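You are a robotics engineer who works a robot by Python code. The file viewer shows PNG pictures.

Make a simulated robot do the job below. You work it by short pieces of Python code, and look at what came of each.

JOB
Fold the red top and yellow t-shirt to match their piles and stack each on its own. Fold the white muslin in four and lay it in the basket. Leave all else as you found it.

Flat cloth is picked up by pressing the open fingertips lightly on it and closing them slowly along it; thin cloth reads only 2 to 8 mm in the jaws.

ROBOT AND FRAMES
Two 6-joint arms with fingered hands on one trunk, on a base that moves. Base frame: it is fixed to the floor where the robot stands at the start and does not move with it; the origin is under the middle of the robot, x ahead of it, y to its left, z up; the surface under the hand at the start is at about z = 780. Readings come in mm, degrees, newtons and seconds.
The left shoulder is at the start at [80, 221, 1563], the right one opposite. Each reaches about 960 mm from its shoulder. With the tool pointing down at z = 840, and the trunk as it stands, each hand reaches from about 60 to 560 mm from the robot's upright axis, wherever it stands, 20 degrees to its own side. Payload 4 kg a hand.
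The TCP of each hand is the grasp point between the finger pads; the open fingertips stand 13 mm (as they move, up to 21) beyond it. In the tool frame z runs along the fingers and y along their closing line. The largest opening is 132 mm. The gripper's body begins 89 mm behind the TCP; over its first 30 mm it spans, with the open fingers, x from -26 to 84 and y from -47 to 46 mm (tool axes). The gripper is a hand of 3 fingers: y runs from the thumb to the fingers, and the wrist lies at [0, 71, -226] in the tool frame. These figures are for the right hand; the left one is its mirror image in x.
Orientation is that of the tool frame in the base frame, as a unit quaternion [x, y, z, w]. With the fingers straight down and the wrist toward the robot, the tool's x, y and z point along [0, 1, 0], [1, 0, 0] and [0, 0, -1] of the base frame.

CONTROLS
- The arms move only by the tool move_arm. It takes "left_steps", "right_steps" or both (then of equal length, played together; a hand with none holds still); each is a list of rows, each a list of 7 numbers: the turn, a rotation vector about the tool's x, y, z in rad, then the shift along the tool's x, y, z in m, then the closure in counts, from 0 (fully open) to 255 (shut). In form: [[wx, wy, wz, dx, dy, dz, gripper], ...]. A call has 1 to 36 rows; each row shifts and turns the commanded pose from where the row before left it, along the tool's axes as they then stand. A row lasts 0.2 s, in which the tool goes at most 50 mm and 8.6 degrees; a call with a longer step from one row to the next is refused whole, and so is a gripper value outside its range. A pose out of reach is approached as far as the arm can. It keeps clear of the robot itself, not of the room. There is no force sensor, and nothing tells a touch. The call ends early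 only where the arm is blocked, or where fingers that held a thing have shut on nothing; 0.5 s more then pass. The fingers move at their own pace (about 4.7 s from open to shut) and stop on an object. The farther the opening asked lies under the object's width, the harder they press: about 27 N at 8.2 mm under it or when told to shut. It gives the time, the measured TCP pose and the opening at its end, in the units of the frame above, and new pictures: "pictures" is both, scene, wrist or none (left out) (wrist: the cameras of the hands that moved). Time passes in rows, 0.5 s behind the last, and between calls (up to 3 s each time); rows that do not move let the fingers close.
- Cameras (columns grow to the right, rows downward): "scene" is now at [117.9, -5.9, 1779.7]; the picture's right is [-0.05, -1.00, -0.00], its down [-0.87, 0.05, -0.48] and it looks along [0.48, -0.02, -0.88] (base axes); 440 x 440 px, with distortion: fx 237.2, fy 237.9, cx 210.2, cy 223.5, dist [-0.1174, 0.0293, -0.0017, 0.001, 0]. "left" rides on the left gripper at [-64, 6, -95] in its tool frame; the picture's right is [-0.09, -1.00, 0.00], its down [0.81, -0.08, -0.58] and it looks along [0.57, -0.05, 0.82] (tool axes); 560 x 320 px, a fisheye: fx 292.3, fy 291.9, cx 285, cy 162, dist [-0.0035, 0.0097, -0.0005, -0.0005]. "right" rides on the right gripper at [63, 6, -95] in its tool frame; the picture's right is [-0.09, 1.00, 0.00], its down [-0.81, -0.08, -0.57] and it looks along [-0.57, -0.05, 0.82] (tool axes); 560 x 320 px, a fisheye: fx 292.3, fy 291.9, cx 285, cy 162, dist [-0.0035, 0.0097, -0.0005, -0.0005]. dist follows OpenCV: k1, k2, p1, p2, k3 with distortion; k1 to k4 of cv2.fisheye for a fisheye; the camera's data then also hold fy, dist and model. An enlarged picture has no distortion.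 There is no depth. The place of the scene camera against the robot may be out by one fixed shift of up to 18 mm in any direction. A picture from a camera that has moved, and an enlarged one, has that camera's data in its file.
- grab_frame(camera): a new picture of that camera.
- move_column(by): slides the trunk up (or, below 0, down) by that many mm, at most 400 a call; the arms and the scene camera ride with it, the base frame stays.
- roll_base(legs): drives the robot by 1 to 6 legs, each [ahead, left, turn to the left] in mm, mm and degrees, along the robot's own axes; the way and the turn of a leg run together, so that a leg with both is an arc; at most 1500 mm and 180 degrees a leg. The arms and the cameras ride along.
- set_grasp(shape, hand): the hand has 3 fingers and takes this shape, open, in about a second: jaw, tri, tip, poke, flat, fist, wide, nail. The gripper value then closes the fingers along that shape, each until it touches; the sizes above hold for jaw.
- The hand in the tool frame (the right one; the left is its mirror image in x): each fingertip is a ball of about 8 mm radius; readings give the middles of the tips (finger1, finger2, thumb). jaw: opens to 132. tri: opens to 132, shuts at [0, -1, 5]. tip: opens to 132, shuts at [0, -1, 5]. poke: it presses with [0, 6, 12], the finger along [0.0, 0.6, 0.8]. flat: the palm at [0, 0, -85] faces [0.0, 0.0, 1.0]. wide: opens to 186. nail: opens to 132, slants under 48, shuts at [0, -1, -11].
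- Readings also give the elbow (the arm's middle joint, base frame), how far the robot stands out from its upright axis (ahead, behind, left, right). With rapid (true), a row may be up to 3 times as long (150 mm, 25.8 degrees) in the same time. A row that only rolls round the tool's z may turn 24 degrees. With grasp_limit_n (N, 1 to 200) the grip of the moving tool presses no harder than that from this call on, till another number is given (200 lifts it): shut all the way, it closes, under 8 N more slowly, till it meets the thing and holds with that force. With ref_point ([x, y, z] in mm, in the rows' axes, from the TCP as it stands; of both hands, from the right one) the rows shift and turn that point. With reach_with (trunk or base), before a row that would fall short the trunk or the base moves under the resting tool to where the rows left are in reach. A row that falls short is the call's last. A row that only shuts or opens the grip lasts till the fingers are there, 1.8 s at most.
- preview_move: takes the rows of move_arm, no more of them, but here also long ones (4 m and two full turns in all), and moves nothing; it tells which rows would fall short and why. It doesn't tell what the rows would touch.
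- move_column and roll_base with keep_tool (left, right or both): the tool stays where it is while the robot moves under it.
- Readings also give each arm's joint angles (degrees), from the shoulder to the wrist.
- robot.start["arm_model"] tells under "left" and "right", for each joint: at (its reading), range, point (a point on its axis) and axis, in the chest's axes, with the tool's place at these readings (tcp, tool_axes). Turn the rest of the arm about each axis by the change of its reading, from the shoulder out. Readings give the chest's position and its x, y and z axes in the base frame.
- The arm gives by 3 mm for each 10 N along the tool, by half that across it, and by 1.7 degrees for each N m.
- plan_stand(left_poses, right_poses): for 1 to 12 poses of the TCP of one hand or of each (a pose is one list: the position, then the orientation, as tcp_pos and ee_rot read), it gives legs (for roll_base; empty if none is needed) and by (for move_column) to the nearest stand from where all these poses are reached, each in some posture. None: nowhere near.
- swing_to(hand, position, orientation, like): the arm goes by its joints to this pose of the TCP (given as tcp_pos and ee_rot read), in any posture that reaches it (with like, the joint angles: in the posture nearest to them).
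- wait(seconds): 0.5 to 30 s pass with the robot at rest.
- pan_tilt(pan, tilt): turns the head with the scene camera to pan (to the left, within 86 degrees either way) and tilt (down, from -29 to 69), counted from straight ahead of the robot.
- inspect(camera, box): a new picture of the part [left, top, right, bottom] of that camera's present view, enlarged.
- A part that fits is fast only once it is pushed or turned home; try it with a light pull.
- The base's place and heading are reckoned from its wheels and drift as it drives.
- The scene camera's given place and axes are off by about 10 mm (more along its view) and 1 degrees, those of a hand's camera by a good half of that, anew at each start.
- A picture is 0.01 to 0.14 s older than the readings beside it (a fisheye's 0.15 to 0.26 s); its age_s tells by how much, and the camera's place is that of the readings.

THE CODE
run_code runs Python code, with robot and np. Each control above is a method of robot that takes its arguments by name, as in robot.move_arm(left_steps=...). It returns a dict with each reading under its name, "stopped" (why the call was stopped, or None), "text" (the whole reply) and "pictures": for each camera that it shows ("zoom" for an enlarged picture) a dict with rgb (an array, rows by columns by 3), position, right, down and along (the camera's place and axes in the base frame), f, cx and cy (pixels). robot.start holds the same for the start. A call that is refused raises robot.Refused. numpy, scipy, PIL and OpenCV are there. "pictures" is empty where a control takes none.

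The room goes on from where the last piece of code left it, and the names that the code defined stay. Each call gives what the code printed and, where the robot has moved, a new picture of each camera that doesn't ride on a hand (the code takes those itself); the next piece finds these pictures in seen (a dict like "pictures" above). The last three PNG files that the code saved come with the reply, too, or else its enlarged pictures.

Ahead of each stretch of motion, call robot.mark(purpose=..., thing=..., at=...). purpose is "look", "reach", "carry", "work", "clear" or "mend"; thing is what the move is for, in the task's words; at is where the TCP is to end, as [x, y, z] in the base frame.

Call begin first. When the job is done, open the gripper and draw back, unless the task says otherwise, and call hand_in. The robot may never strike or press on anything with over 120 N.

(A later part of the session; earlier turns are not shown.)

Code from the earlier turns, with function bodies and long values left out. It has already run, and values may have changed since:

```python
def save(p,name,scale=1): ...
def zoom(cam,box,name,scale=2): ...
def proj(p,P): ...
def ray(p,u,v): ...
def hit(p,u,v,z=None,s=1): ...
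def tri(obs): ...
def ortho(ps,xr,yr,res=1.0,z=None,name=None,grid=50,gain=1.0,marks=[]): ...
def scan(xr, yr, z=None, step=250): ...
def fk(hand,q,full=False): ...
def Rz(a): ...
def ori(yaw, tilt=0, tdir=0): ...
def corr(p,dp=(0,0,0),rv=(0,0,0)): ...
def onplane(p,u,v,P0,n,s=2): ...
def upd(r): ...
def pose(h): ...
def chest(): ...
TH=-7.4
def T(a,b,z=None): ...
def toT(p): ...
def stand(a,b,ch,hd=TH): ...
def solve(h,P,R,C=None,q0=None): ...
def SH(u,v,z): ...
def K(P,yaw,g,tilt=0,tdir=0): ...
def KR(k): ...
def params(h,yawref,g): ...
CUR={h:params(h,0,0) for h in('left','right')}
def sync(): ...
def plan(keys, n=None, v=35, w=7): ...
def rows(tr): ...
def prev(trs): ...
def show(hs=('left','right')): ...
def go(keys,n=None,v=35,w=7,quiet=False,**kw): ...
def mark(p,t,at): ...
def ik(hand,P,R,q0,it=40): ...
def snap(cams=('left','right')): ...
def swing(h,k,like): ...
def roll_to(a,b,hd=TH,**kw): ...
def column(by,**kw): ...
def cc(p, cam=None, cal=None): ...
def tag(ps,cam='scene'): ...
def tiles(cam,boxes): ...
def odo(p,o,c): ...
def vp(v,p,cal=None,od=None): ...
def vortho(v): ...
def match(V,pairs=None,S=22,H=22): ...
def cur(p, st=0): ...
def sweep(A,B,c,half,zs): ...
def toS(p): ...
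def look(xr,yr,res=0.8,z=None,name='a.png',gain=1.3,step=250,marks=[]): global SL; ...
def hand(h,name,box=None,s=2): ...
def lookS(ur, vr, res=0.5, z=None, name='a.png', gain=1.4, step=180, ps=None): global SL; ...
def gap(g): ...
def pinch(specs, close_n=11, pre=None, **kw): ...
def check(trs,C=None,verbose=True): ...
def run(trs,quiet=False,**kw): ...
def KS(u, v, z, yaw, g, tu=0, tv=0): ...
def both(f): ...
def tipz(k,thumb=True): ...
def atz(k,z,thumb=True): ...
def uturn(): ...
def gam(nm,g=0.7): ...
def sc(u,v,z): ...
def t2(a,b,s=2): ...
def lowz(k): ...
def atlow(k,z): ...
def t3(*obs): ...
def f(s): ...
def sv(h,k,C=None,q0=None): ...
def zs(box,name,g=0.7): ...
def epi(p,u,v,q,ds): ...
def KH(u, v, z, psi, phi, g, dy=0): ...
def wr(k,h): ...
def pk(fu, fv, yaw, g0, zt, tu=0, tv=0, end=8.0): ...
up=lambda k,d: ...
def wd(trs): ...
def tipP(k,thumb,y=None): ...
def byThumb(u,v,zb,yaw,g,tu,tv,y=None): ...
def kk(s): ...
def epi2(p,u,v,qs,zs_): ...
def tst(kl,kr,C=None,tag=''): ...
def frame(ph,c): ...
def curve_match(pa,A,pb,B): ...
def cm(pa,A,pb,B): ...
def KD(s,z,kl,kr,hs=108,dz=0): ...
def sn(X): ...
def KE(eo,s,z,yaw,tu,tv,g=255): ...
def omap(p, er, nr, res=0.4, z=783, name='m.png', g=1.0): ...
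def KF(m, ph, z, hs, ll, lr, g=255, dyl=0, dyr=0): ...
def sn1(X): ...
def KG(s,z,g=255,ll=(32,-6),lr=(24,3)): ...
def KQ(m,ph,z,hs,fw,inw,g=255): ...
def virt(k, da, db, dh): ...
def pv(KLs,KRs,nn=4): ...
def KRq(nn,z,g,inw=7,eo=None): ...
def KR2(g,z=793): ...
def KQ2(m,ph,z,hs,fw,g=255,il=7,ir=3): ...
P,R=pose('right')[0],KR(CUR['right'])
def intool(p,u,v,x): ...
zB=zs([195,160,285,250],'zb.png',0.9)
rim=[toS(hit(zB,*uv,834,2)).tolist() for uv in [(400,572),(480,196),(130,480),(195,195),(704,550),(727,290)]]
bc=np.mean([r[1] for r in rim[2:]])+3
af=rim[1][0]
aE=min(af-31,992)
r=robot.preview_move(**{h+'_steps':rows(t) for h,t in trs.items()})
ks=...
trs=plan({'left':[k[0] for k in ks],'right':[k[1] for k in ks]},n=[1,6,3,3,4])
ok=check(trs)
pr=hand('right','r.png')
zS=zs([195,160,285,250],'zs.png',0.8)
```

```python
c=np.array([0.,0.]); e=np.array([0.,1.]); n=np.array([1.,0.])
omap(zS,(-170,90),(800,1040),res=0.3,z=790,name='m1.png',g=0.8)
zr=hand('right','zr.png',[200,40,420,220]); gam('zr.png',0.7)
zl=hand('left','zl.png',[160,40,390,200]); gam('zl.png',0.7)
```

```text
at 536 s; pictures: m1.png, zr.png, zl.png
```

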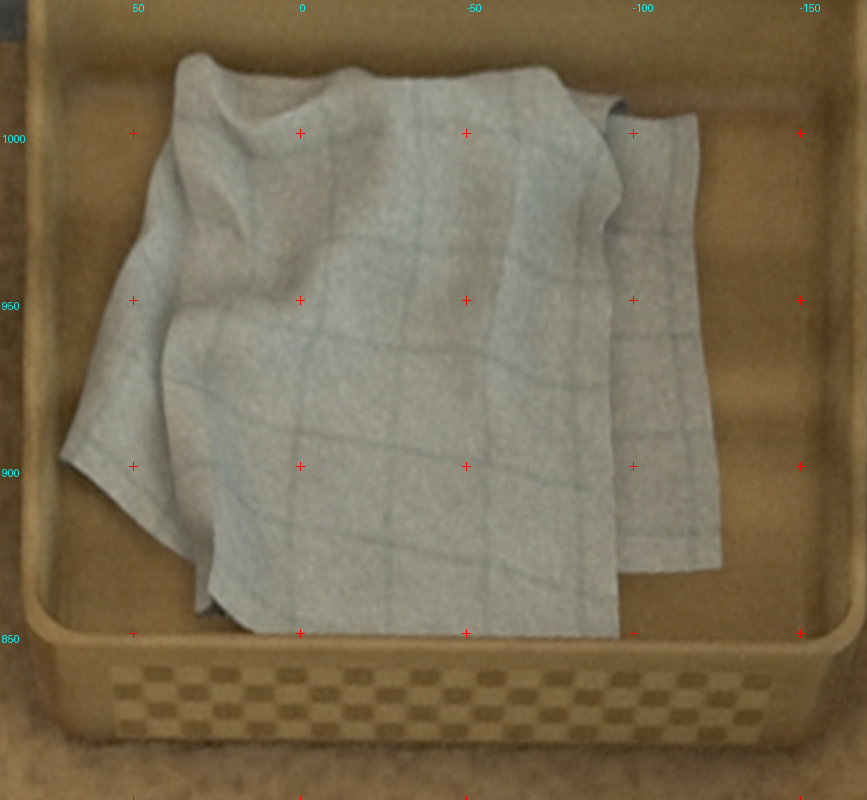

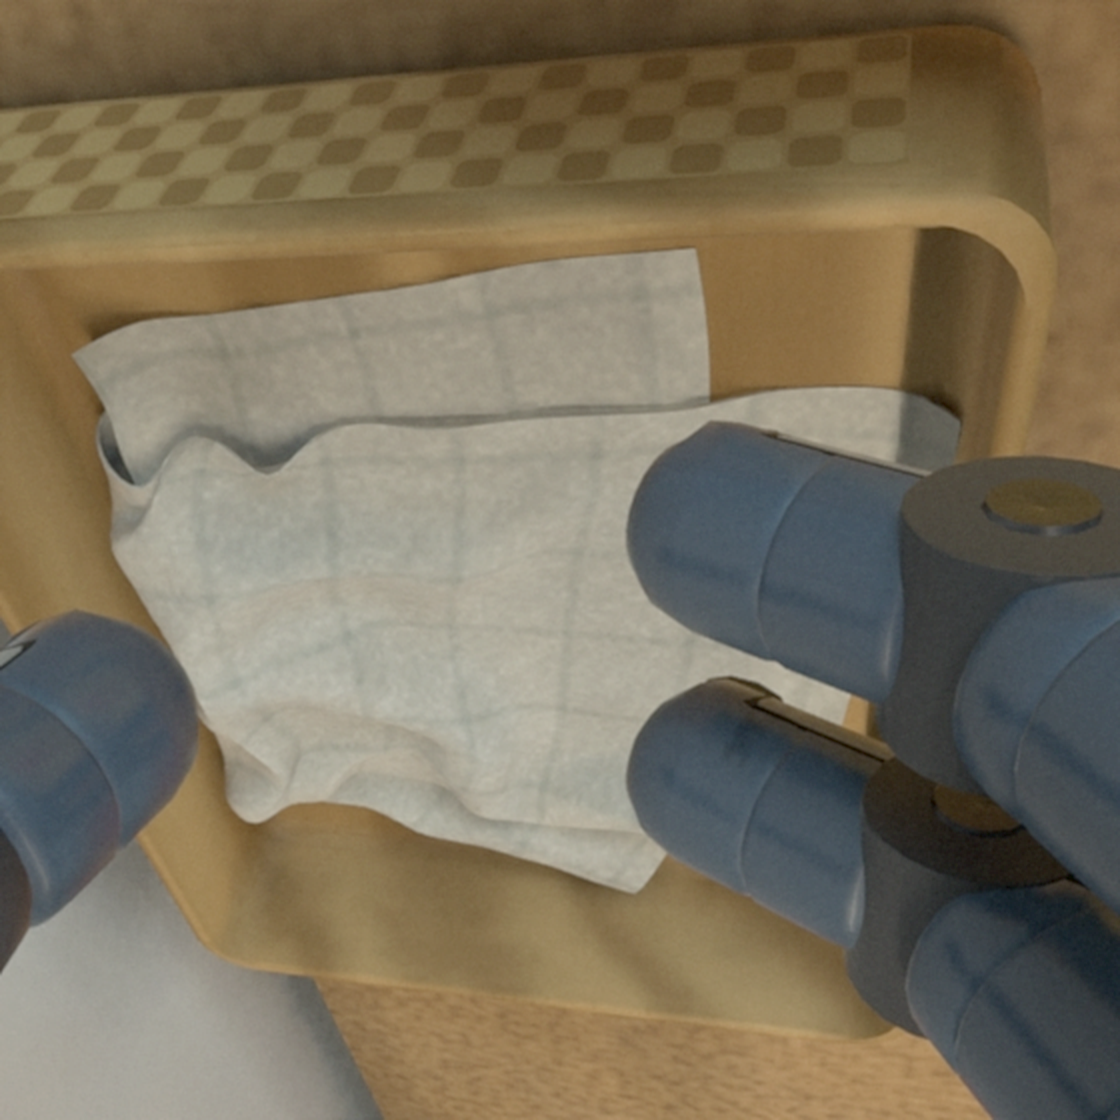

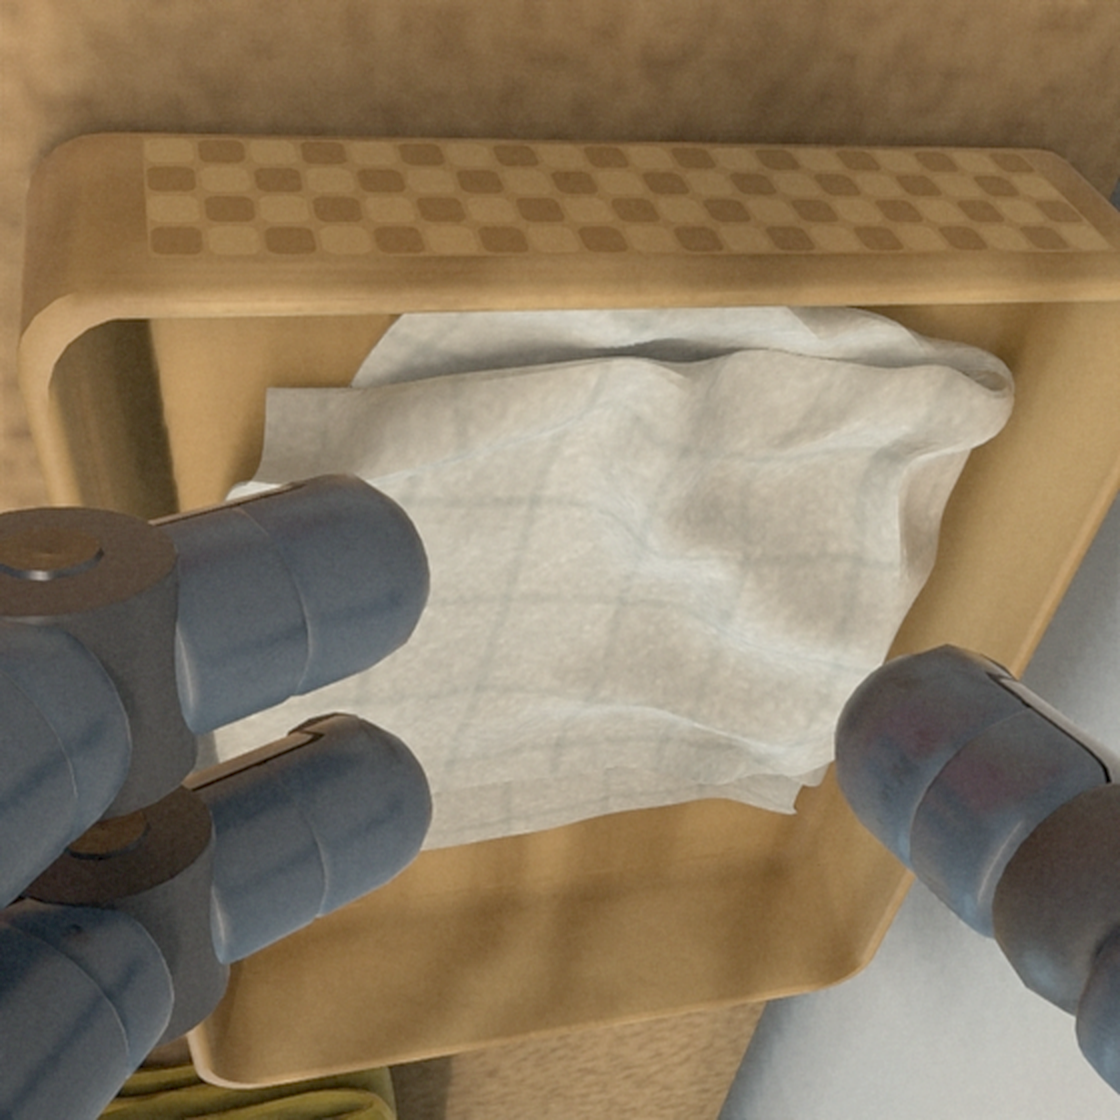

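```python
print('D',t2((zr,695,249),(zS,602,562)),'innerfold',t2((zr,75,355),(zS,612,305)),'fold end',t2((zl,267,388),(zS,235,529)),'left end',t2((zr,637,891),(zS,162,425)))
print('C edge',t2((zr,710,404),(zS,530,555)),'C',[(z,toS(hit(zr,960,418,z,2)).tolist()) for z in (786,795,805)],[toS(hit(zr,*uv,788,2)).tolist() for uv in [(550,412),(710,404),(800,390),(900,390)]])
for hd in (13.6,0,-5,-10):
    C=stand(279,-32,1410,TH+hd); print(hd)
    tst(KS(866,-70,797,-90,190,0,0),None,C,'C'); tst(KS(925,-10,880,-100,255,10,-32),KS(895,-106,797,180,190,0,4),C,'D')
    tst(KS(790,105,1095,-150,255,35,-10),KS(790,-155,1095,170,255,35,10),C,'hang')
```

```text
D (array([ 871.2, -126.3]), np.float64(789.4), 1.3) innerfold (array([ 995.9, -117.4]), np.float64(802.7), 0.2) fold end (array([858.4,  31.6]), np.float64(783.2), 1.3) left end (array([895.4,  70.1]), np.float64(801.0), 0.5)
C edge (array([868.7, -95. ]), np.float64(791.4), 2.3) C [(786, [824.5, -84.8]), (795, [825.3, -91.8]), (805, [826.2, -99.6])] [[903.5, -89.7], [871.1, -90.8], [854.1, -93.7], [835.9, -93.1]]
13.6
C l q[-45, 54, 11, 147, 84, 130] e30.2 w[866.0, -141.0],1023 
D l q[-29, 35, 58, -12, -80, -79] e0.0 w[872.0, 49.0],1103 | r q[-1, 7, 85, -8, -53, -162] e0.2 w[824.0, -122.0],1022 195
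hang l q[-32, 1, 133, -31, -71, -129] e0.2 w[609.0, 104.0],1248 | r q[-2, -18, 147, -19, -57, -149] e13.3 w[603.0, -176.0],1239 280
0
C l q[-33, 47, 21, -33, -93, -51] e0.1 w[866.0, -141.0],1023 
D l q[-15, 24, 75, -12, -87, -80] e0.1 w[872.0, 49.0],1103 | r q[-16, 16, 74, -9, -51, -160] e0.2 w[824.0, -122.0],1022 195
hang l q[-19, -7, 141, -32, -72, -129] e0.0 w[609.0, 104.0],1248 | r q[-17, -9, 142, -20, -61, -149] e0.0 w[603.0, -176.0],1239 280
-5
C l q[-29, 38, 39, -33, -100, -55] e0.0 w[866.0, -141.0],1023 
D l q[-10, 21, 80, -12, -88, -81] e0.1 w[872.0, 49.0],1103 | r q[-21, 20, 68, -9, -49, -159] e0.0 w[824.0, -122.0],1022 195
hang l q[-14, -10, 144, -32, -72, -129] e0.0 w[609.0, 104.0],1248 | r q[-22, -6, 139, -20, -61, -149] e0.0 w[603.0, -176.0],1239 280
-10
C l q[-24, 32, 49, -33, -103, -58] e0.1 w[866.0, -141.0],1023 
D l q[-5, 17, 85, -12, -90, -81] e0.1 w[872.0, 49.0],1103 | r q[-26, 23, 63, -9, -47, -159] e0.3 w[824.0, -122.0],1022 195
hang l q[-8, -13, 147, -32, -71, -129] e1.4 w[609.0, 104.0],1248 | r q[-27, -3, 136, -20, -61, -149] e0.1 w[603.0, -176.0],1239 280
at 536 s; pictures: none, as the robot has not moved
```

```python
mark('mend','white muslin',SH(866,-62,850)); roll_to(279,-32,TH-6)
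hL=KS(866,-60,852,-90,186,0,0); wR=KS(850,-290,945,176,186,10,12)
trs=plan({'left':[KS(872,-72,905,-125,186,5,-6),hL],'right':[(CUR['right']+wR)/2,wR]},n=[11,6]); ok=check(trs); print(wd(trs))
if ok and wd(trs).min()>160:
    run(trs); pl=hand('left','l.png'); pr=hand('right','r.png'); omap(pl,(-170,90),(800,1040),res=0.3,z=788,name='m1.png',g=0.8)
```

```text
roll None [266.7, -64.5, -12.4] [272.8 -29.6]
left 17 rows; min [ -28.   13.   55.  -39. -109. -171.] max [-19.  34.  97.   6. -53. -64.] maxstep 8.0 bad []
right 17 rows; min [   2.   -4.  108.    7.  -66. -172.] max [  13.    7.  117.    8.  -57. -170.] maxstep 1.0 bad [(1, 0, 117, -57, -171), (2, 0, 117, -58, -171), (3, 0, 116, -58, -171), (4, 0, 116, -58, -172), (5, 1, 116, -59, -172), (6, 2, 115, -59, -172), (7, 3, 115, -60, -172), (8, 4, 115, -60, -172), (9, 6, 114, -61, -172), (10, 7, 114, -61, -172), (11, 9, 113, -62, -172), (12, 11, 112, -63, -172), (13, 14, 112, -63, -172), (14, 16, 111, -64, -172), (15, 19, 110, -65, -172), (16, 22, 109, -66, -172), (17, 24, 108, -66, -172)]
[378. 371. 362. 351. 339. 327. 314. 302. 290. 280. 272. 265. 259. 253. 249. 247. 246. 247.]
at 537 s; pictures: scene
```

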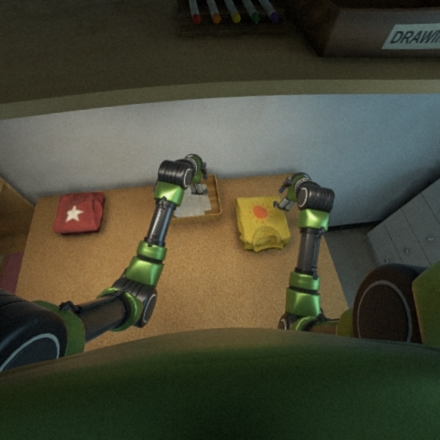

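```python
wR=KS(850,-290,945,164,186,10,12)
trs=plan({'left':[KS(872,-72,905,-125,186,5,-6),hL],'right':[(CUR['right']+wR)/2,wR]},n=[11,6]); ok=check(trs); print(wd(trs))
if wd(trs).min()>160:
    run(trs); pl=hand('left','l.png'); pr=hand('right','r.png'); omap(pl,(-170,90),(800,1040),res=0.3,z=788,name='m1.png',g=0.8)
```

```text
left 17 rows; min [ -28.   13.   55.  -39. -109. -171.] max [-19.  34.  97.   6. -53. -64.] maxstep 8.0 bad []
right 17 rows; min [   3.   -4.  108.    5.  -67. -170.] max [  13.    8.  117.    7.  -57. -167.] maxstep 1.0 bad [(1, 0, 117, -57, -170), (2, 0, 117, -58, -170), (3, 0, 117, -58, -170), (4, 0, 116, -59, -170), (5, 0, 116, -59, -169), (6, 0, 115, -60, -169), (7, 0, 115, -60, -169), (8, 0, 115, -61, -169), (9, 0, 114, -61, -168), (10, 0, 114, -62, -168)]
[378. 370. 361. 350. 337. 324. 311. 298. 286. 275. 265. 258. 251. 244. 239. 236. 235. 235.]
left pos [850.8, -171.9, 852.0] cmd [ 851.1 -171.   852.   -97.4    0.     0.   186. ] w 35.5 tips [[-12.2, 25.9, 6.0], [12.7, 25.5, 4.5], [0.7, -27.2, 3.6]] q [-27.6, 32.9, 0.0, 57.3, -35.4, -110.3, -63.8]
right pos [805.6, -398.1, 945.4] cmd [ 805.6 -397.1  945.   156.6   11.5   10.6  186. ] w 33.2 tips [[12.3, 25.8, 4.8], [-11.9, 24.5, 6.5], [0.4, -25.8, 3.8]] q [2.9, 6.9, 0.0, 108.9, 4.5, -67.7, -166.4]
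base [266.7, -64.6, -12.4] chest [273.4, -70.8, 1409.9] t 541.2
at 541 s; pictures: scene, l.png, r.png, m1.png
```

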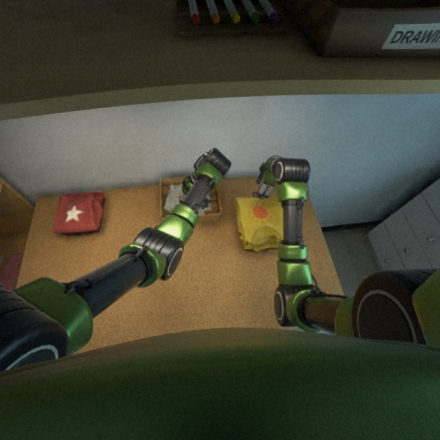

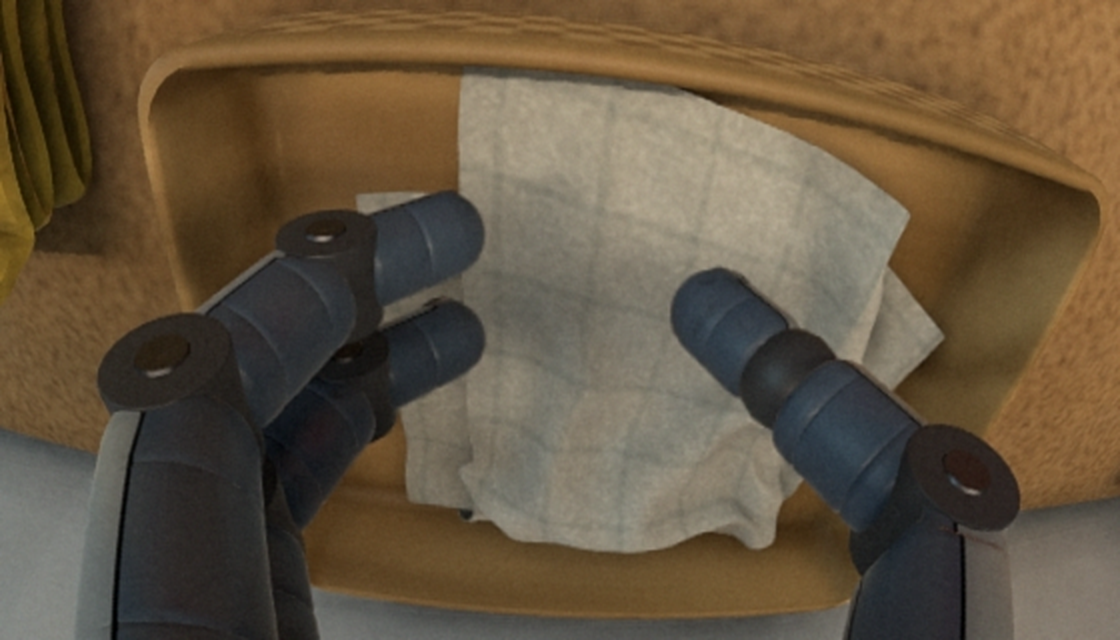

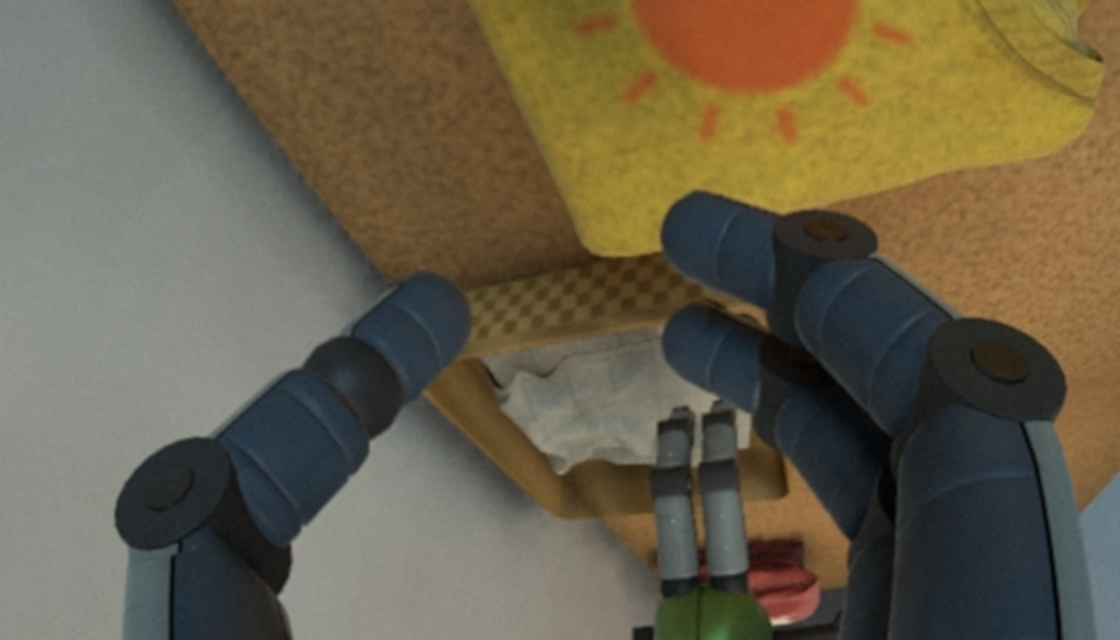

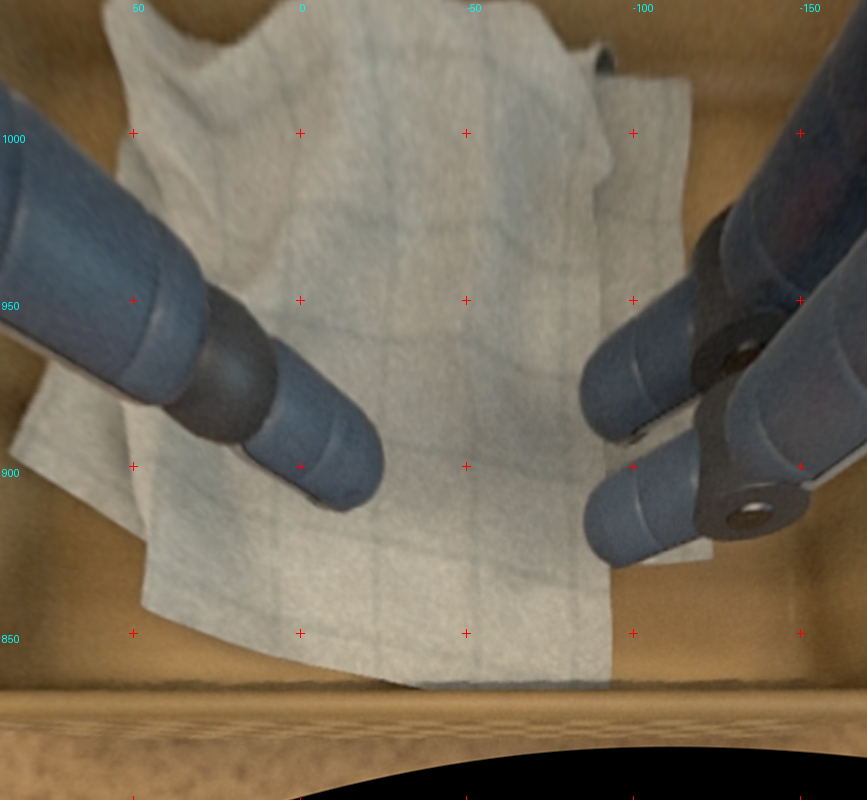

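```python
print('rim in',toS(hit(pl,460,66,834,2)))
q0=atz(KS(861,-60,797,-90,186,0,0),784.0); q1=atz(KS(861,-59,797,-90,255,0,0),784.3)
trs=plan({'left':[up(q0,12),q0,q0]},n=[3,2,1]); print(check(trs))
mark('mend','white muslin',q1); run(trs)
dz=pose('left')[0][2]-CUR['left'][2]; print('held up by',dz)
adj=float(np.clip(dz-2.5,-2,3)) if abs(dz-2.5)>1.2 else 0
q1=up(q1,adj); trs=plan({'left':[q1,q1]},n=[9,2]); run(trs)
pl=hand('left','l.png')
```

```text
rim in [824.6 -86.2]
left 6 rows; min [ -28.   34.   42.  -35. -109.  -64.] max [ -27.   36.   55.  -33. -100.  -57.] maxstep 4.0 bad []
True
left pos [846.3, -171.7, 800.1] cmd [ 846.1 -170.4  796.2  -97.4    0.     0.   186. ] w 36.5 tips [[-12.2, 25.9, 6.0], [12.7, 25.5, 4.5], [0.7, -27.2, 3.6]] q [-27.8, 34.9, 0.0, 45.0, -33.7, -101.8, -57.5]
base [266.7, -64.5, -12.4] chest [271.6, -70.5, 1410.1] t 542.7
held up by 3.8999999999999773
left pos [846.3, -170.6, 798.4] cmd [ 846.2 -169.4  797.9  -97.4    0.     0.   255. ] w 8.9 tips [[-12.3, 8.1, 2.6], [11.9, 6.9, 2.6], [0.3, -4.5, -0.8]] q [-27.8, 34.5, 0.0, 45.5, -33.6, -101.9, -57.7]
base [266.7, -64.6, -12.4] chest [273.0, -70.8, 1409.9] t 545.5
at 546 s; pictures: scene, l.png
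```

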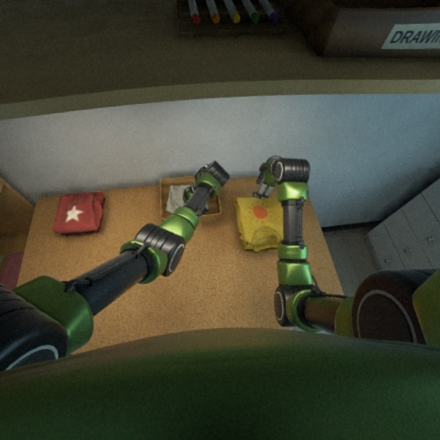

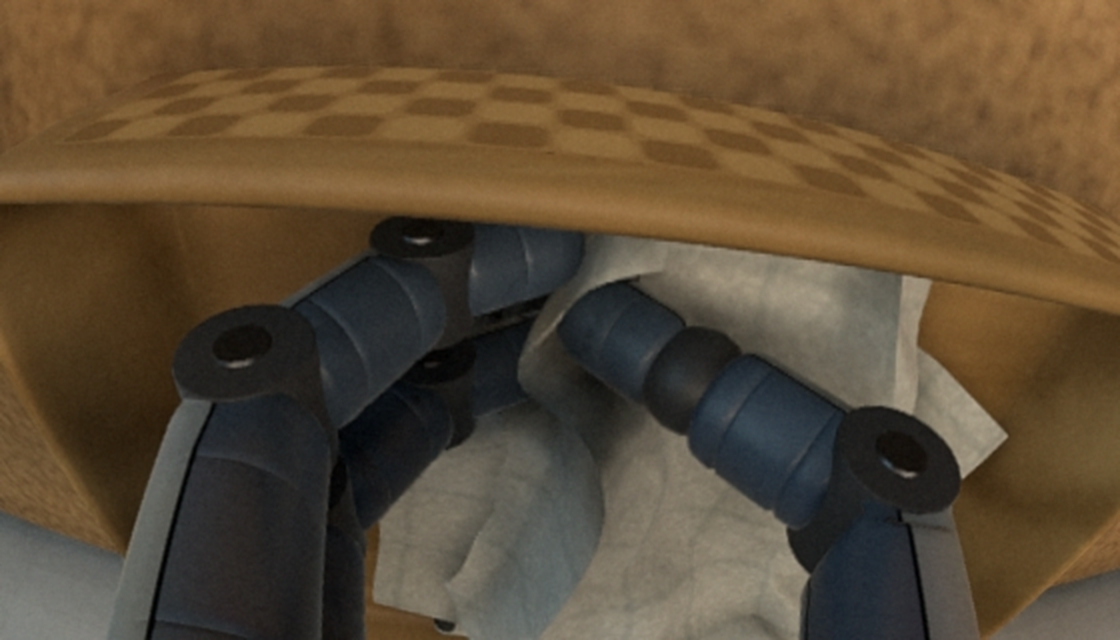

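```python
hR=KS(897,-108,848,178,188,0,3)
trs=plan({'left':[KS(872,-48,842,-93,255,4,-10),KS(900,-10,878,-98,255,8,-26),KS(912,5,888,-100,255,10,-33)],'right':[KS(862,-250,935,167,186,8,11),KS(888,-150,895,174,187,3,7),hR]},n=[3,4,4]); ok=check(trs); print(wd(trs))
if wd(trs).min()>160:
    mark('mend','white muslin',hR); run(trs); pl=hand('left','l.png'); pr=hand('right','r.png'); omap(pr,(-170,30),(800,1040),res=0.3,z=788,name='m1.png',g=0.8)
```

```text
left 11 rows; min [ -28.   19.   43.  -34. -103.  -83.] max [ -8.  36.  84. -10. -90. -57.] maxstep 9.0 bad []
right 11 rows; min [ -21.    7.   76.  -11.  -67. -166.] max [   3.   20.  108.    5.  -58. -158.] maxstep 4.0 bad []
[256. 247. 237. 229. 222. 214. 207. 202. 198. 195. 193. 192.]
left pos [905.2, -112.6, 887.8] cmd [ 905.  -112.5  888.  -107.4    5.7  -34.   255. ] w 8.0 tips [[-12.3, 8.1, 2.6], [11.9, 6.9, 2.6], [-0.1, -4.9, 0.1]] q [-8.2, 18.1, 0.0, 85.9, -10.3, -90.0, -82.8]
right pos [875.8, -222.7, 848.8] cmd [ 875.6 -222.6  848.   170.6    0.4    3.   188. ] w 33.2 tips [[12.3, 25.8, 4.8], [-11.9, 24.5, 6.5], [0.4, -25.8, 3.8]] q [-21.3, 19.7, 0.0, 77.6, -11.2, -58.4, -158.1]
base [266.7, -64.6, -12.4] chest [273.7, -69.5, 1409.9] t 548.3
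at 548 s; pictures: scene, l.png, r.png, m1.png
```

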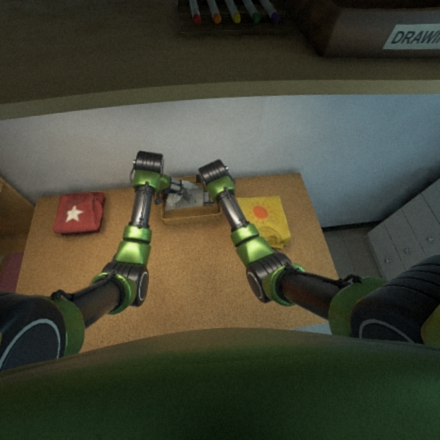

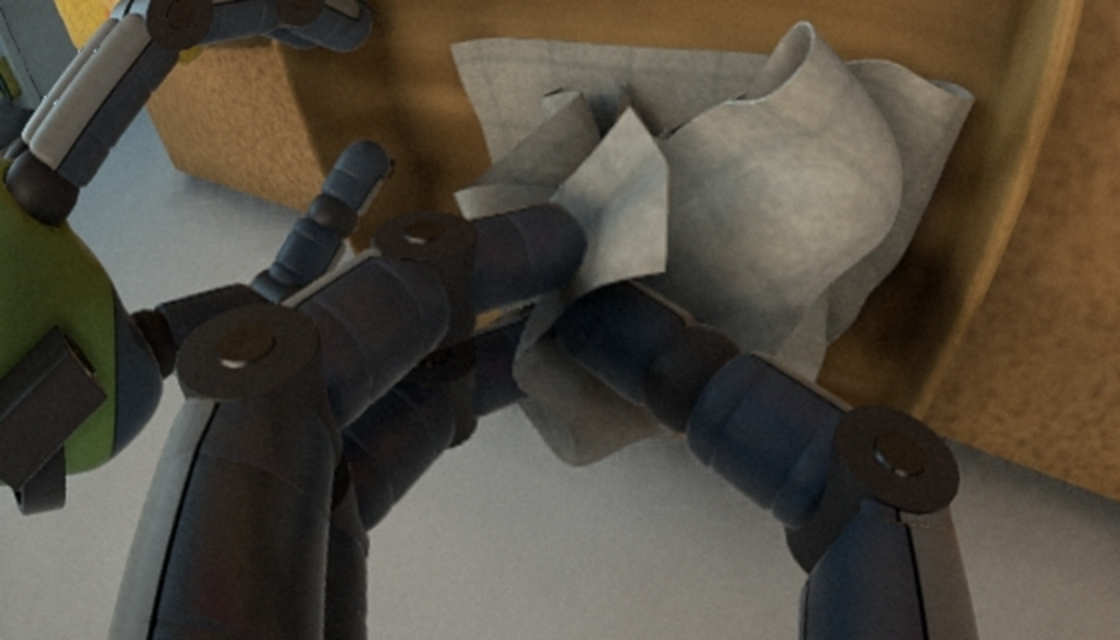

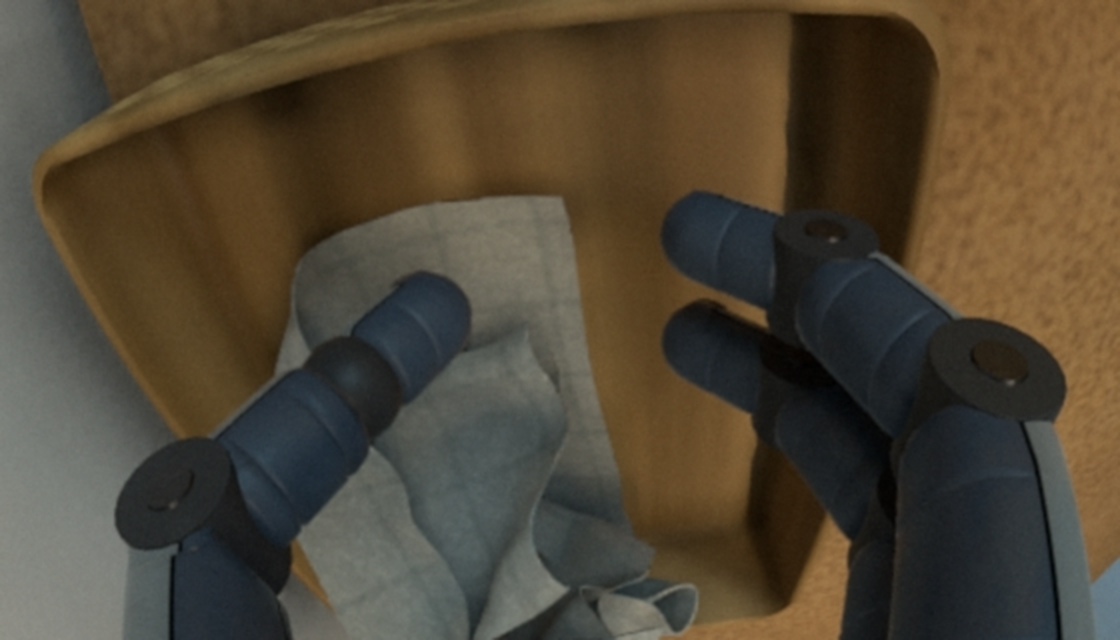

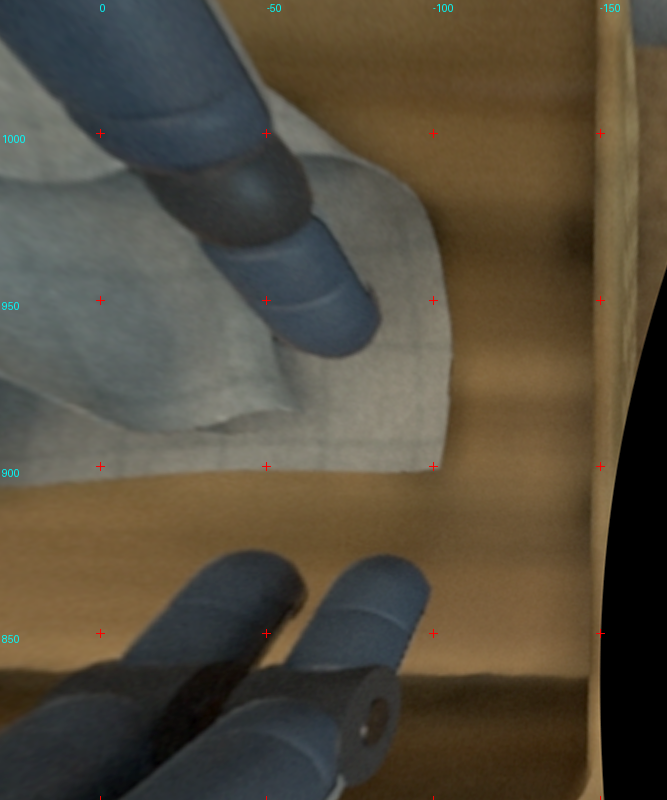

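```python
zr=hand('right','zr.png',[130,90,360,320]); gam('zr.png',0.65)
zl=hand('left','zl.png',[210,0,500,240]); gam('zl.png',0.65)
zS=zs([155,160,230,235],'zs.png',0.7)
```

```text
at 548 s; pictures: zr.png, zl.png, zs.png
```

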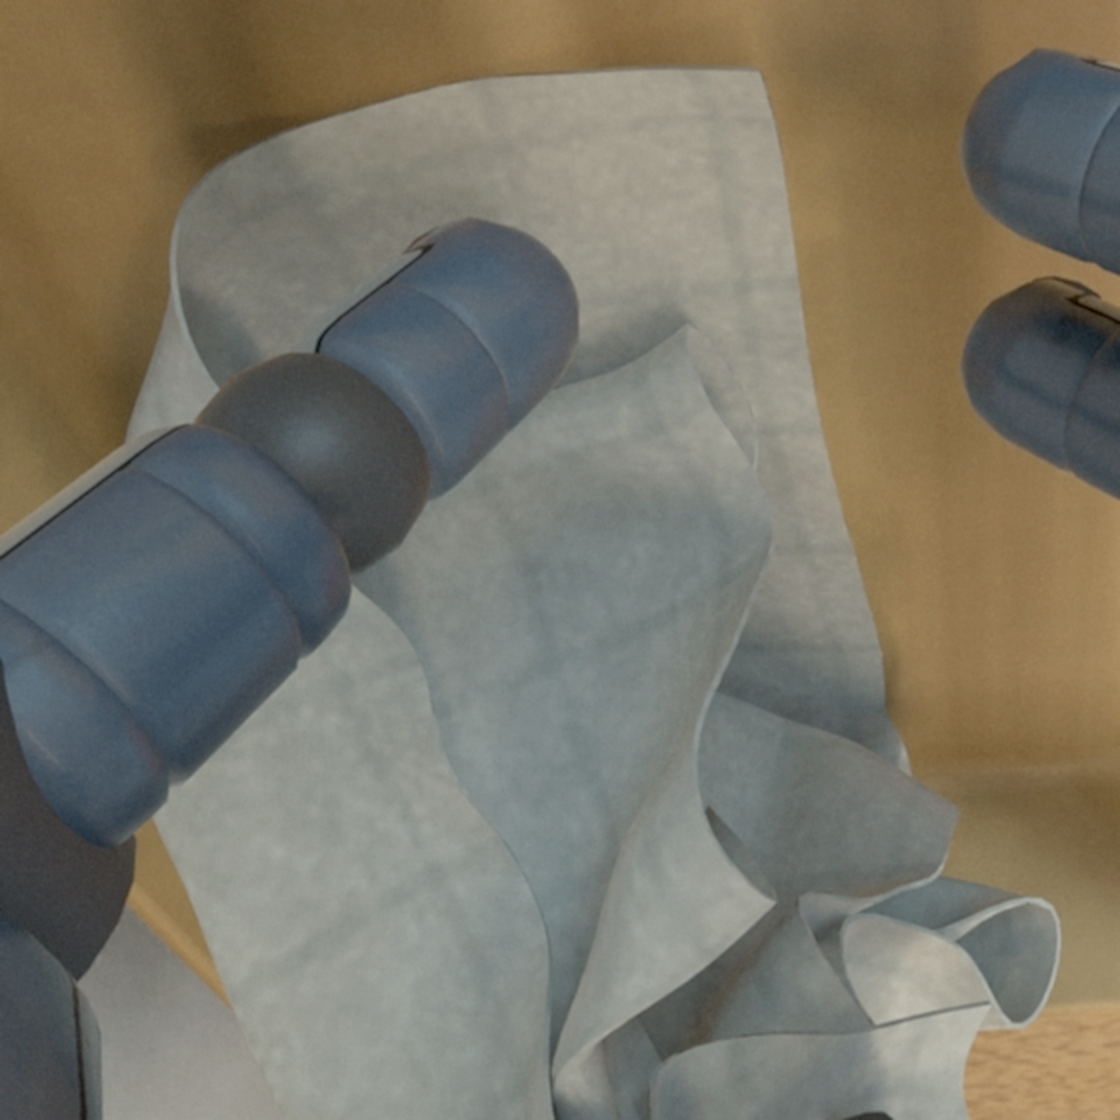

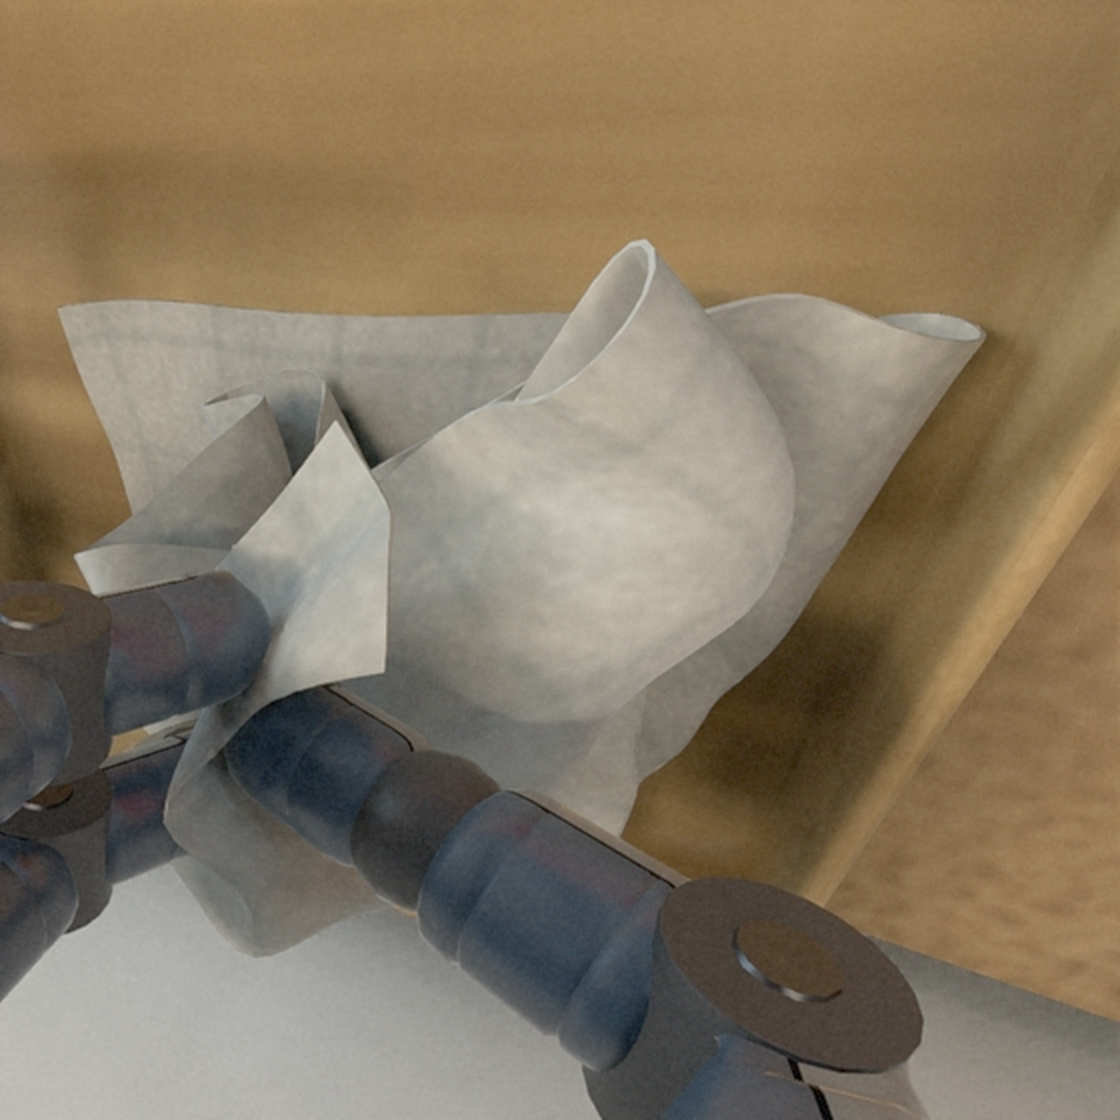

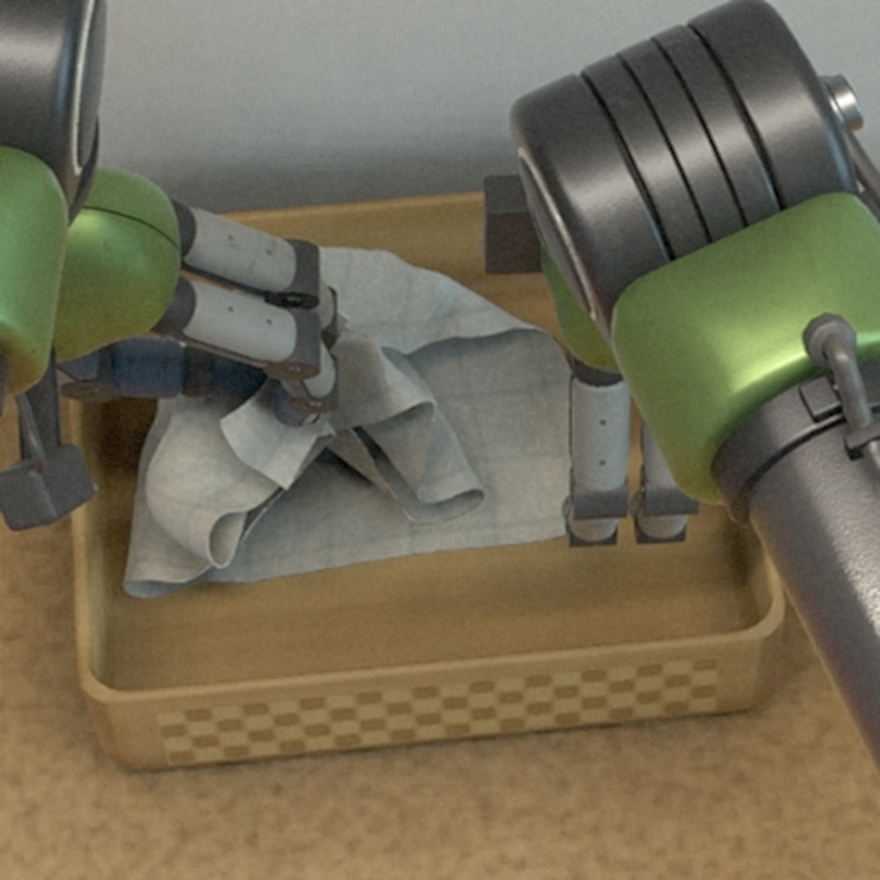

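```python
L1=KS(914,26,898,-100,255,10,-38)
q0=atz(KS(930,-83,797,178,186,0,6),785.0); q1=atz(KS(928,-83,797,178,255,0,6),785.3)
trs=plan({'left':[L1,L1],'right':[up(q0,30),up(q0,14)]},n=[3,1]); print(check(trs),wd(trs))
mark('mend','white muslin',q1); run(trs,quiet=True)
pr=hand('right','r.png'); omap(pr,(-170,30),(850,1020),res=0.3,z=787,name='m1.png',g=0.8)
```

```text
left 4 rows; min [ -8.  18.  84. -10. -90. -86.] max [ -4.  19.  86.  -4. -89. -83.] maxstep 3.0 bad []
right 4 rows; min [ -21.   20.   59.  -11.  -58. -158.] max [ -21.   27.   76.   -9.  -47. -155.] maxstep 6.0 bad []
True [192. 201. 213. 221. 226.]
at 551 s; pictures: scene, r.png, m1.png
```

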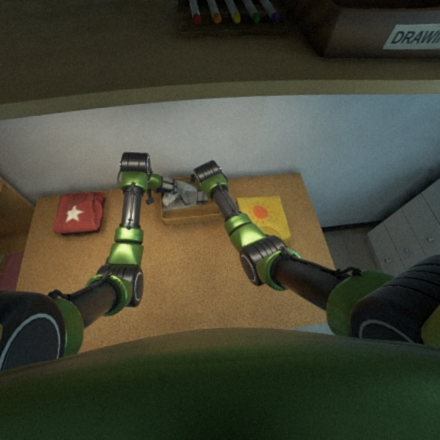

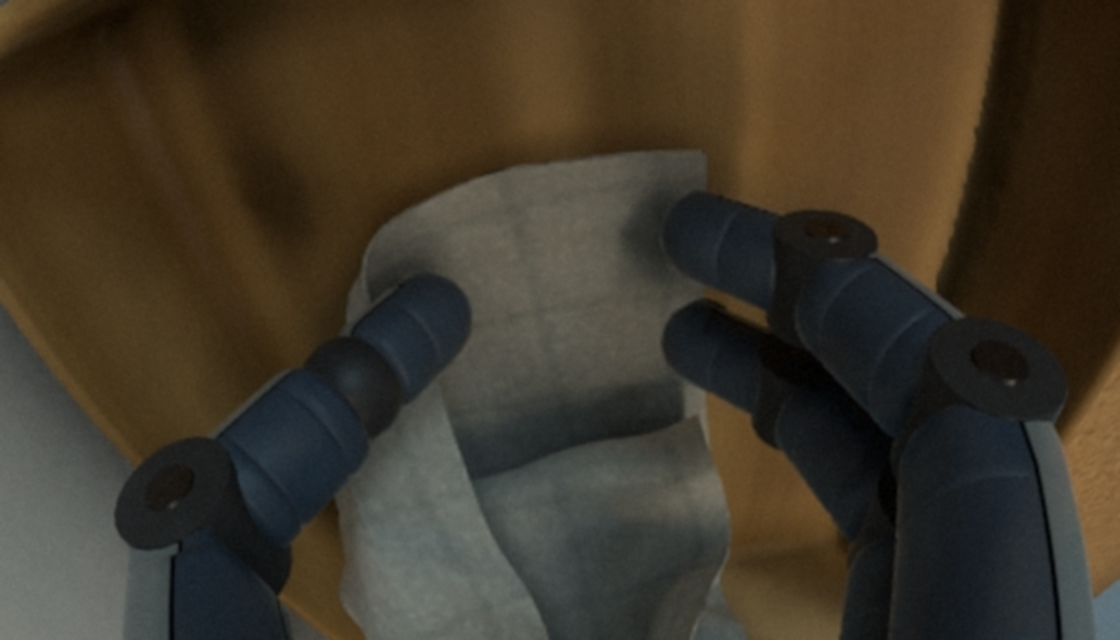

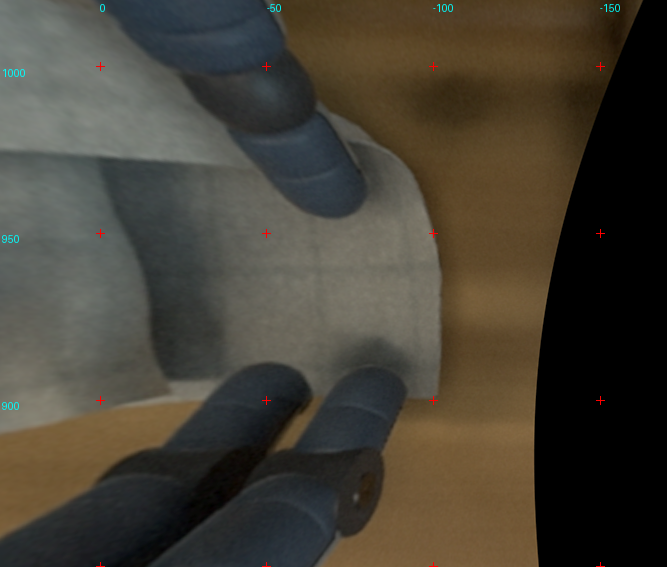

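```python
q0=atz(KS(933,-82,797,178,186,0,6),785.3); q1=atz(KS(931,-82,797,178,255,0,6),785.6)
trs=plan({'right':[q0,q0,q1,q1]},n=[2,1,9,2]); run(trs)
pr=hand('right','r.png')
```

```text
right pos [913.1, -202.0, 798.7] cmd [ 912.7 -201.2  797.8  170.6    0.8    6.   255. ] w 0.0 tips [[11.6, -1.5, 2.3], [-12.0, -1.0, 3.7], [0.6, 0.9, 1.8]] q [-21.6, 27.5, 0.0, 57.1, -10.6, -45.3, -154.5]
base [266.7, -64.6, -12.4] chest [273.4, -69.1, 1409.9] t 560.1
at 560 s; pictures: scene, r.png
```

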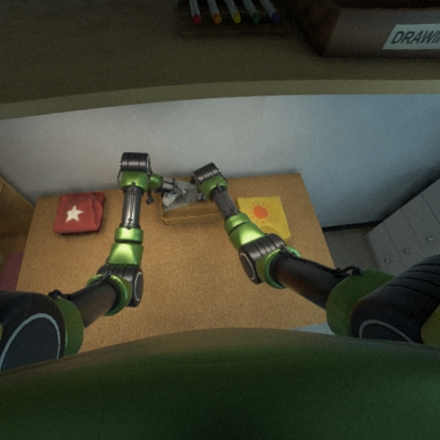

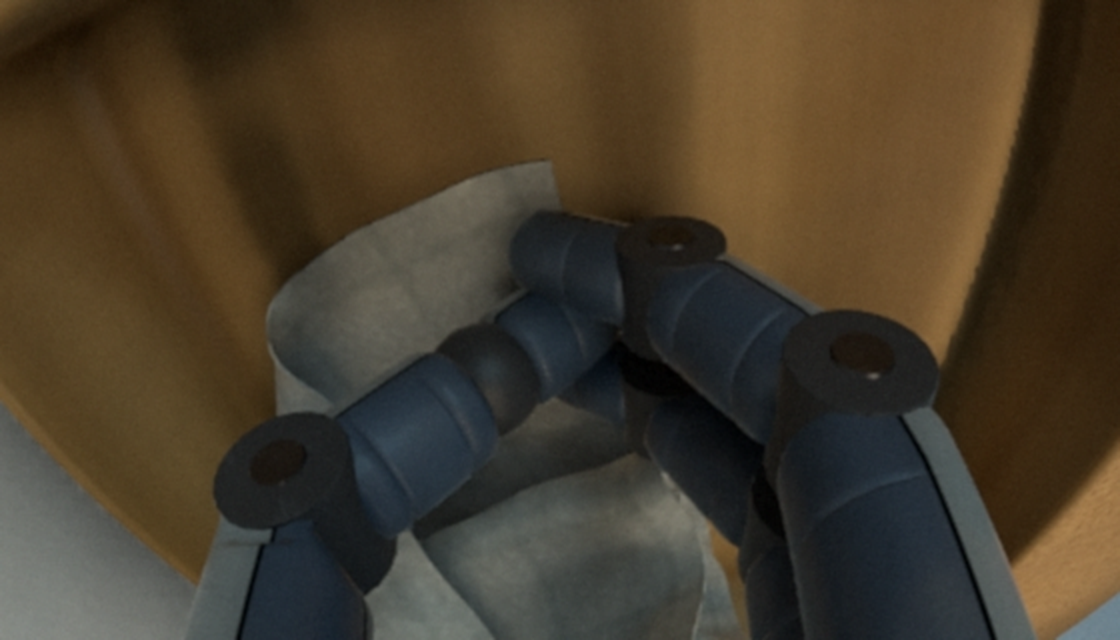

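```python
k=atz(KS(953,-82,797,178,196,0,2),797)
trs=plan({'right':[up(CUR['right'],9),k]},n=[1,6]); print(wd(trs)); mark('mend','white muslin',k); run(trs)
pr=hand('right','r.png'); omap(pr,(-170,30),(850,1030),res=0.3,z=786,name='m1.png',g=0.8); zS=zs([160,165,225,230],'zs.png',0.7)
```

```text
[230. 227. 226. 223. 220. 217. 214. 212.]
right pos [934.2, -204.2, 809.9] cmd [ 934.5 -204.1  809.2  170.6    0.3    2.   196. ] w 31.0 tips [[11.4, 22.8, 4.8], [-11.7, 23.6, 4.7], [0.1, -24.1, 3.9]] q [-22.5, 32.3, 0.0, 51.2, -15.4, -45.7, -152.8]
base [266.7, -64.6, -12.4] chest [274.0, -69.2, 1409.9] t 562.6
at 563 s; pictures: scene, r.png, m1.png, zs.png
```

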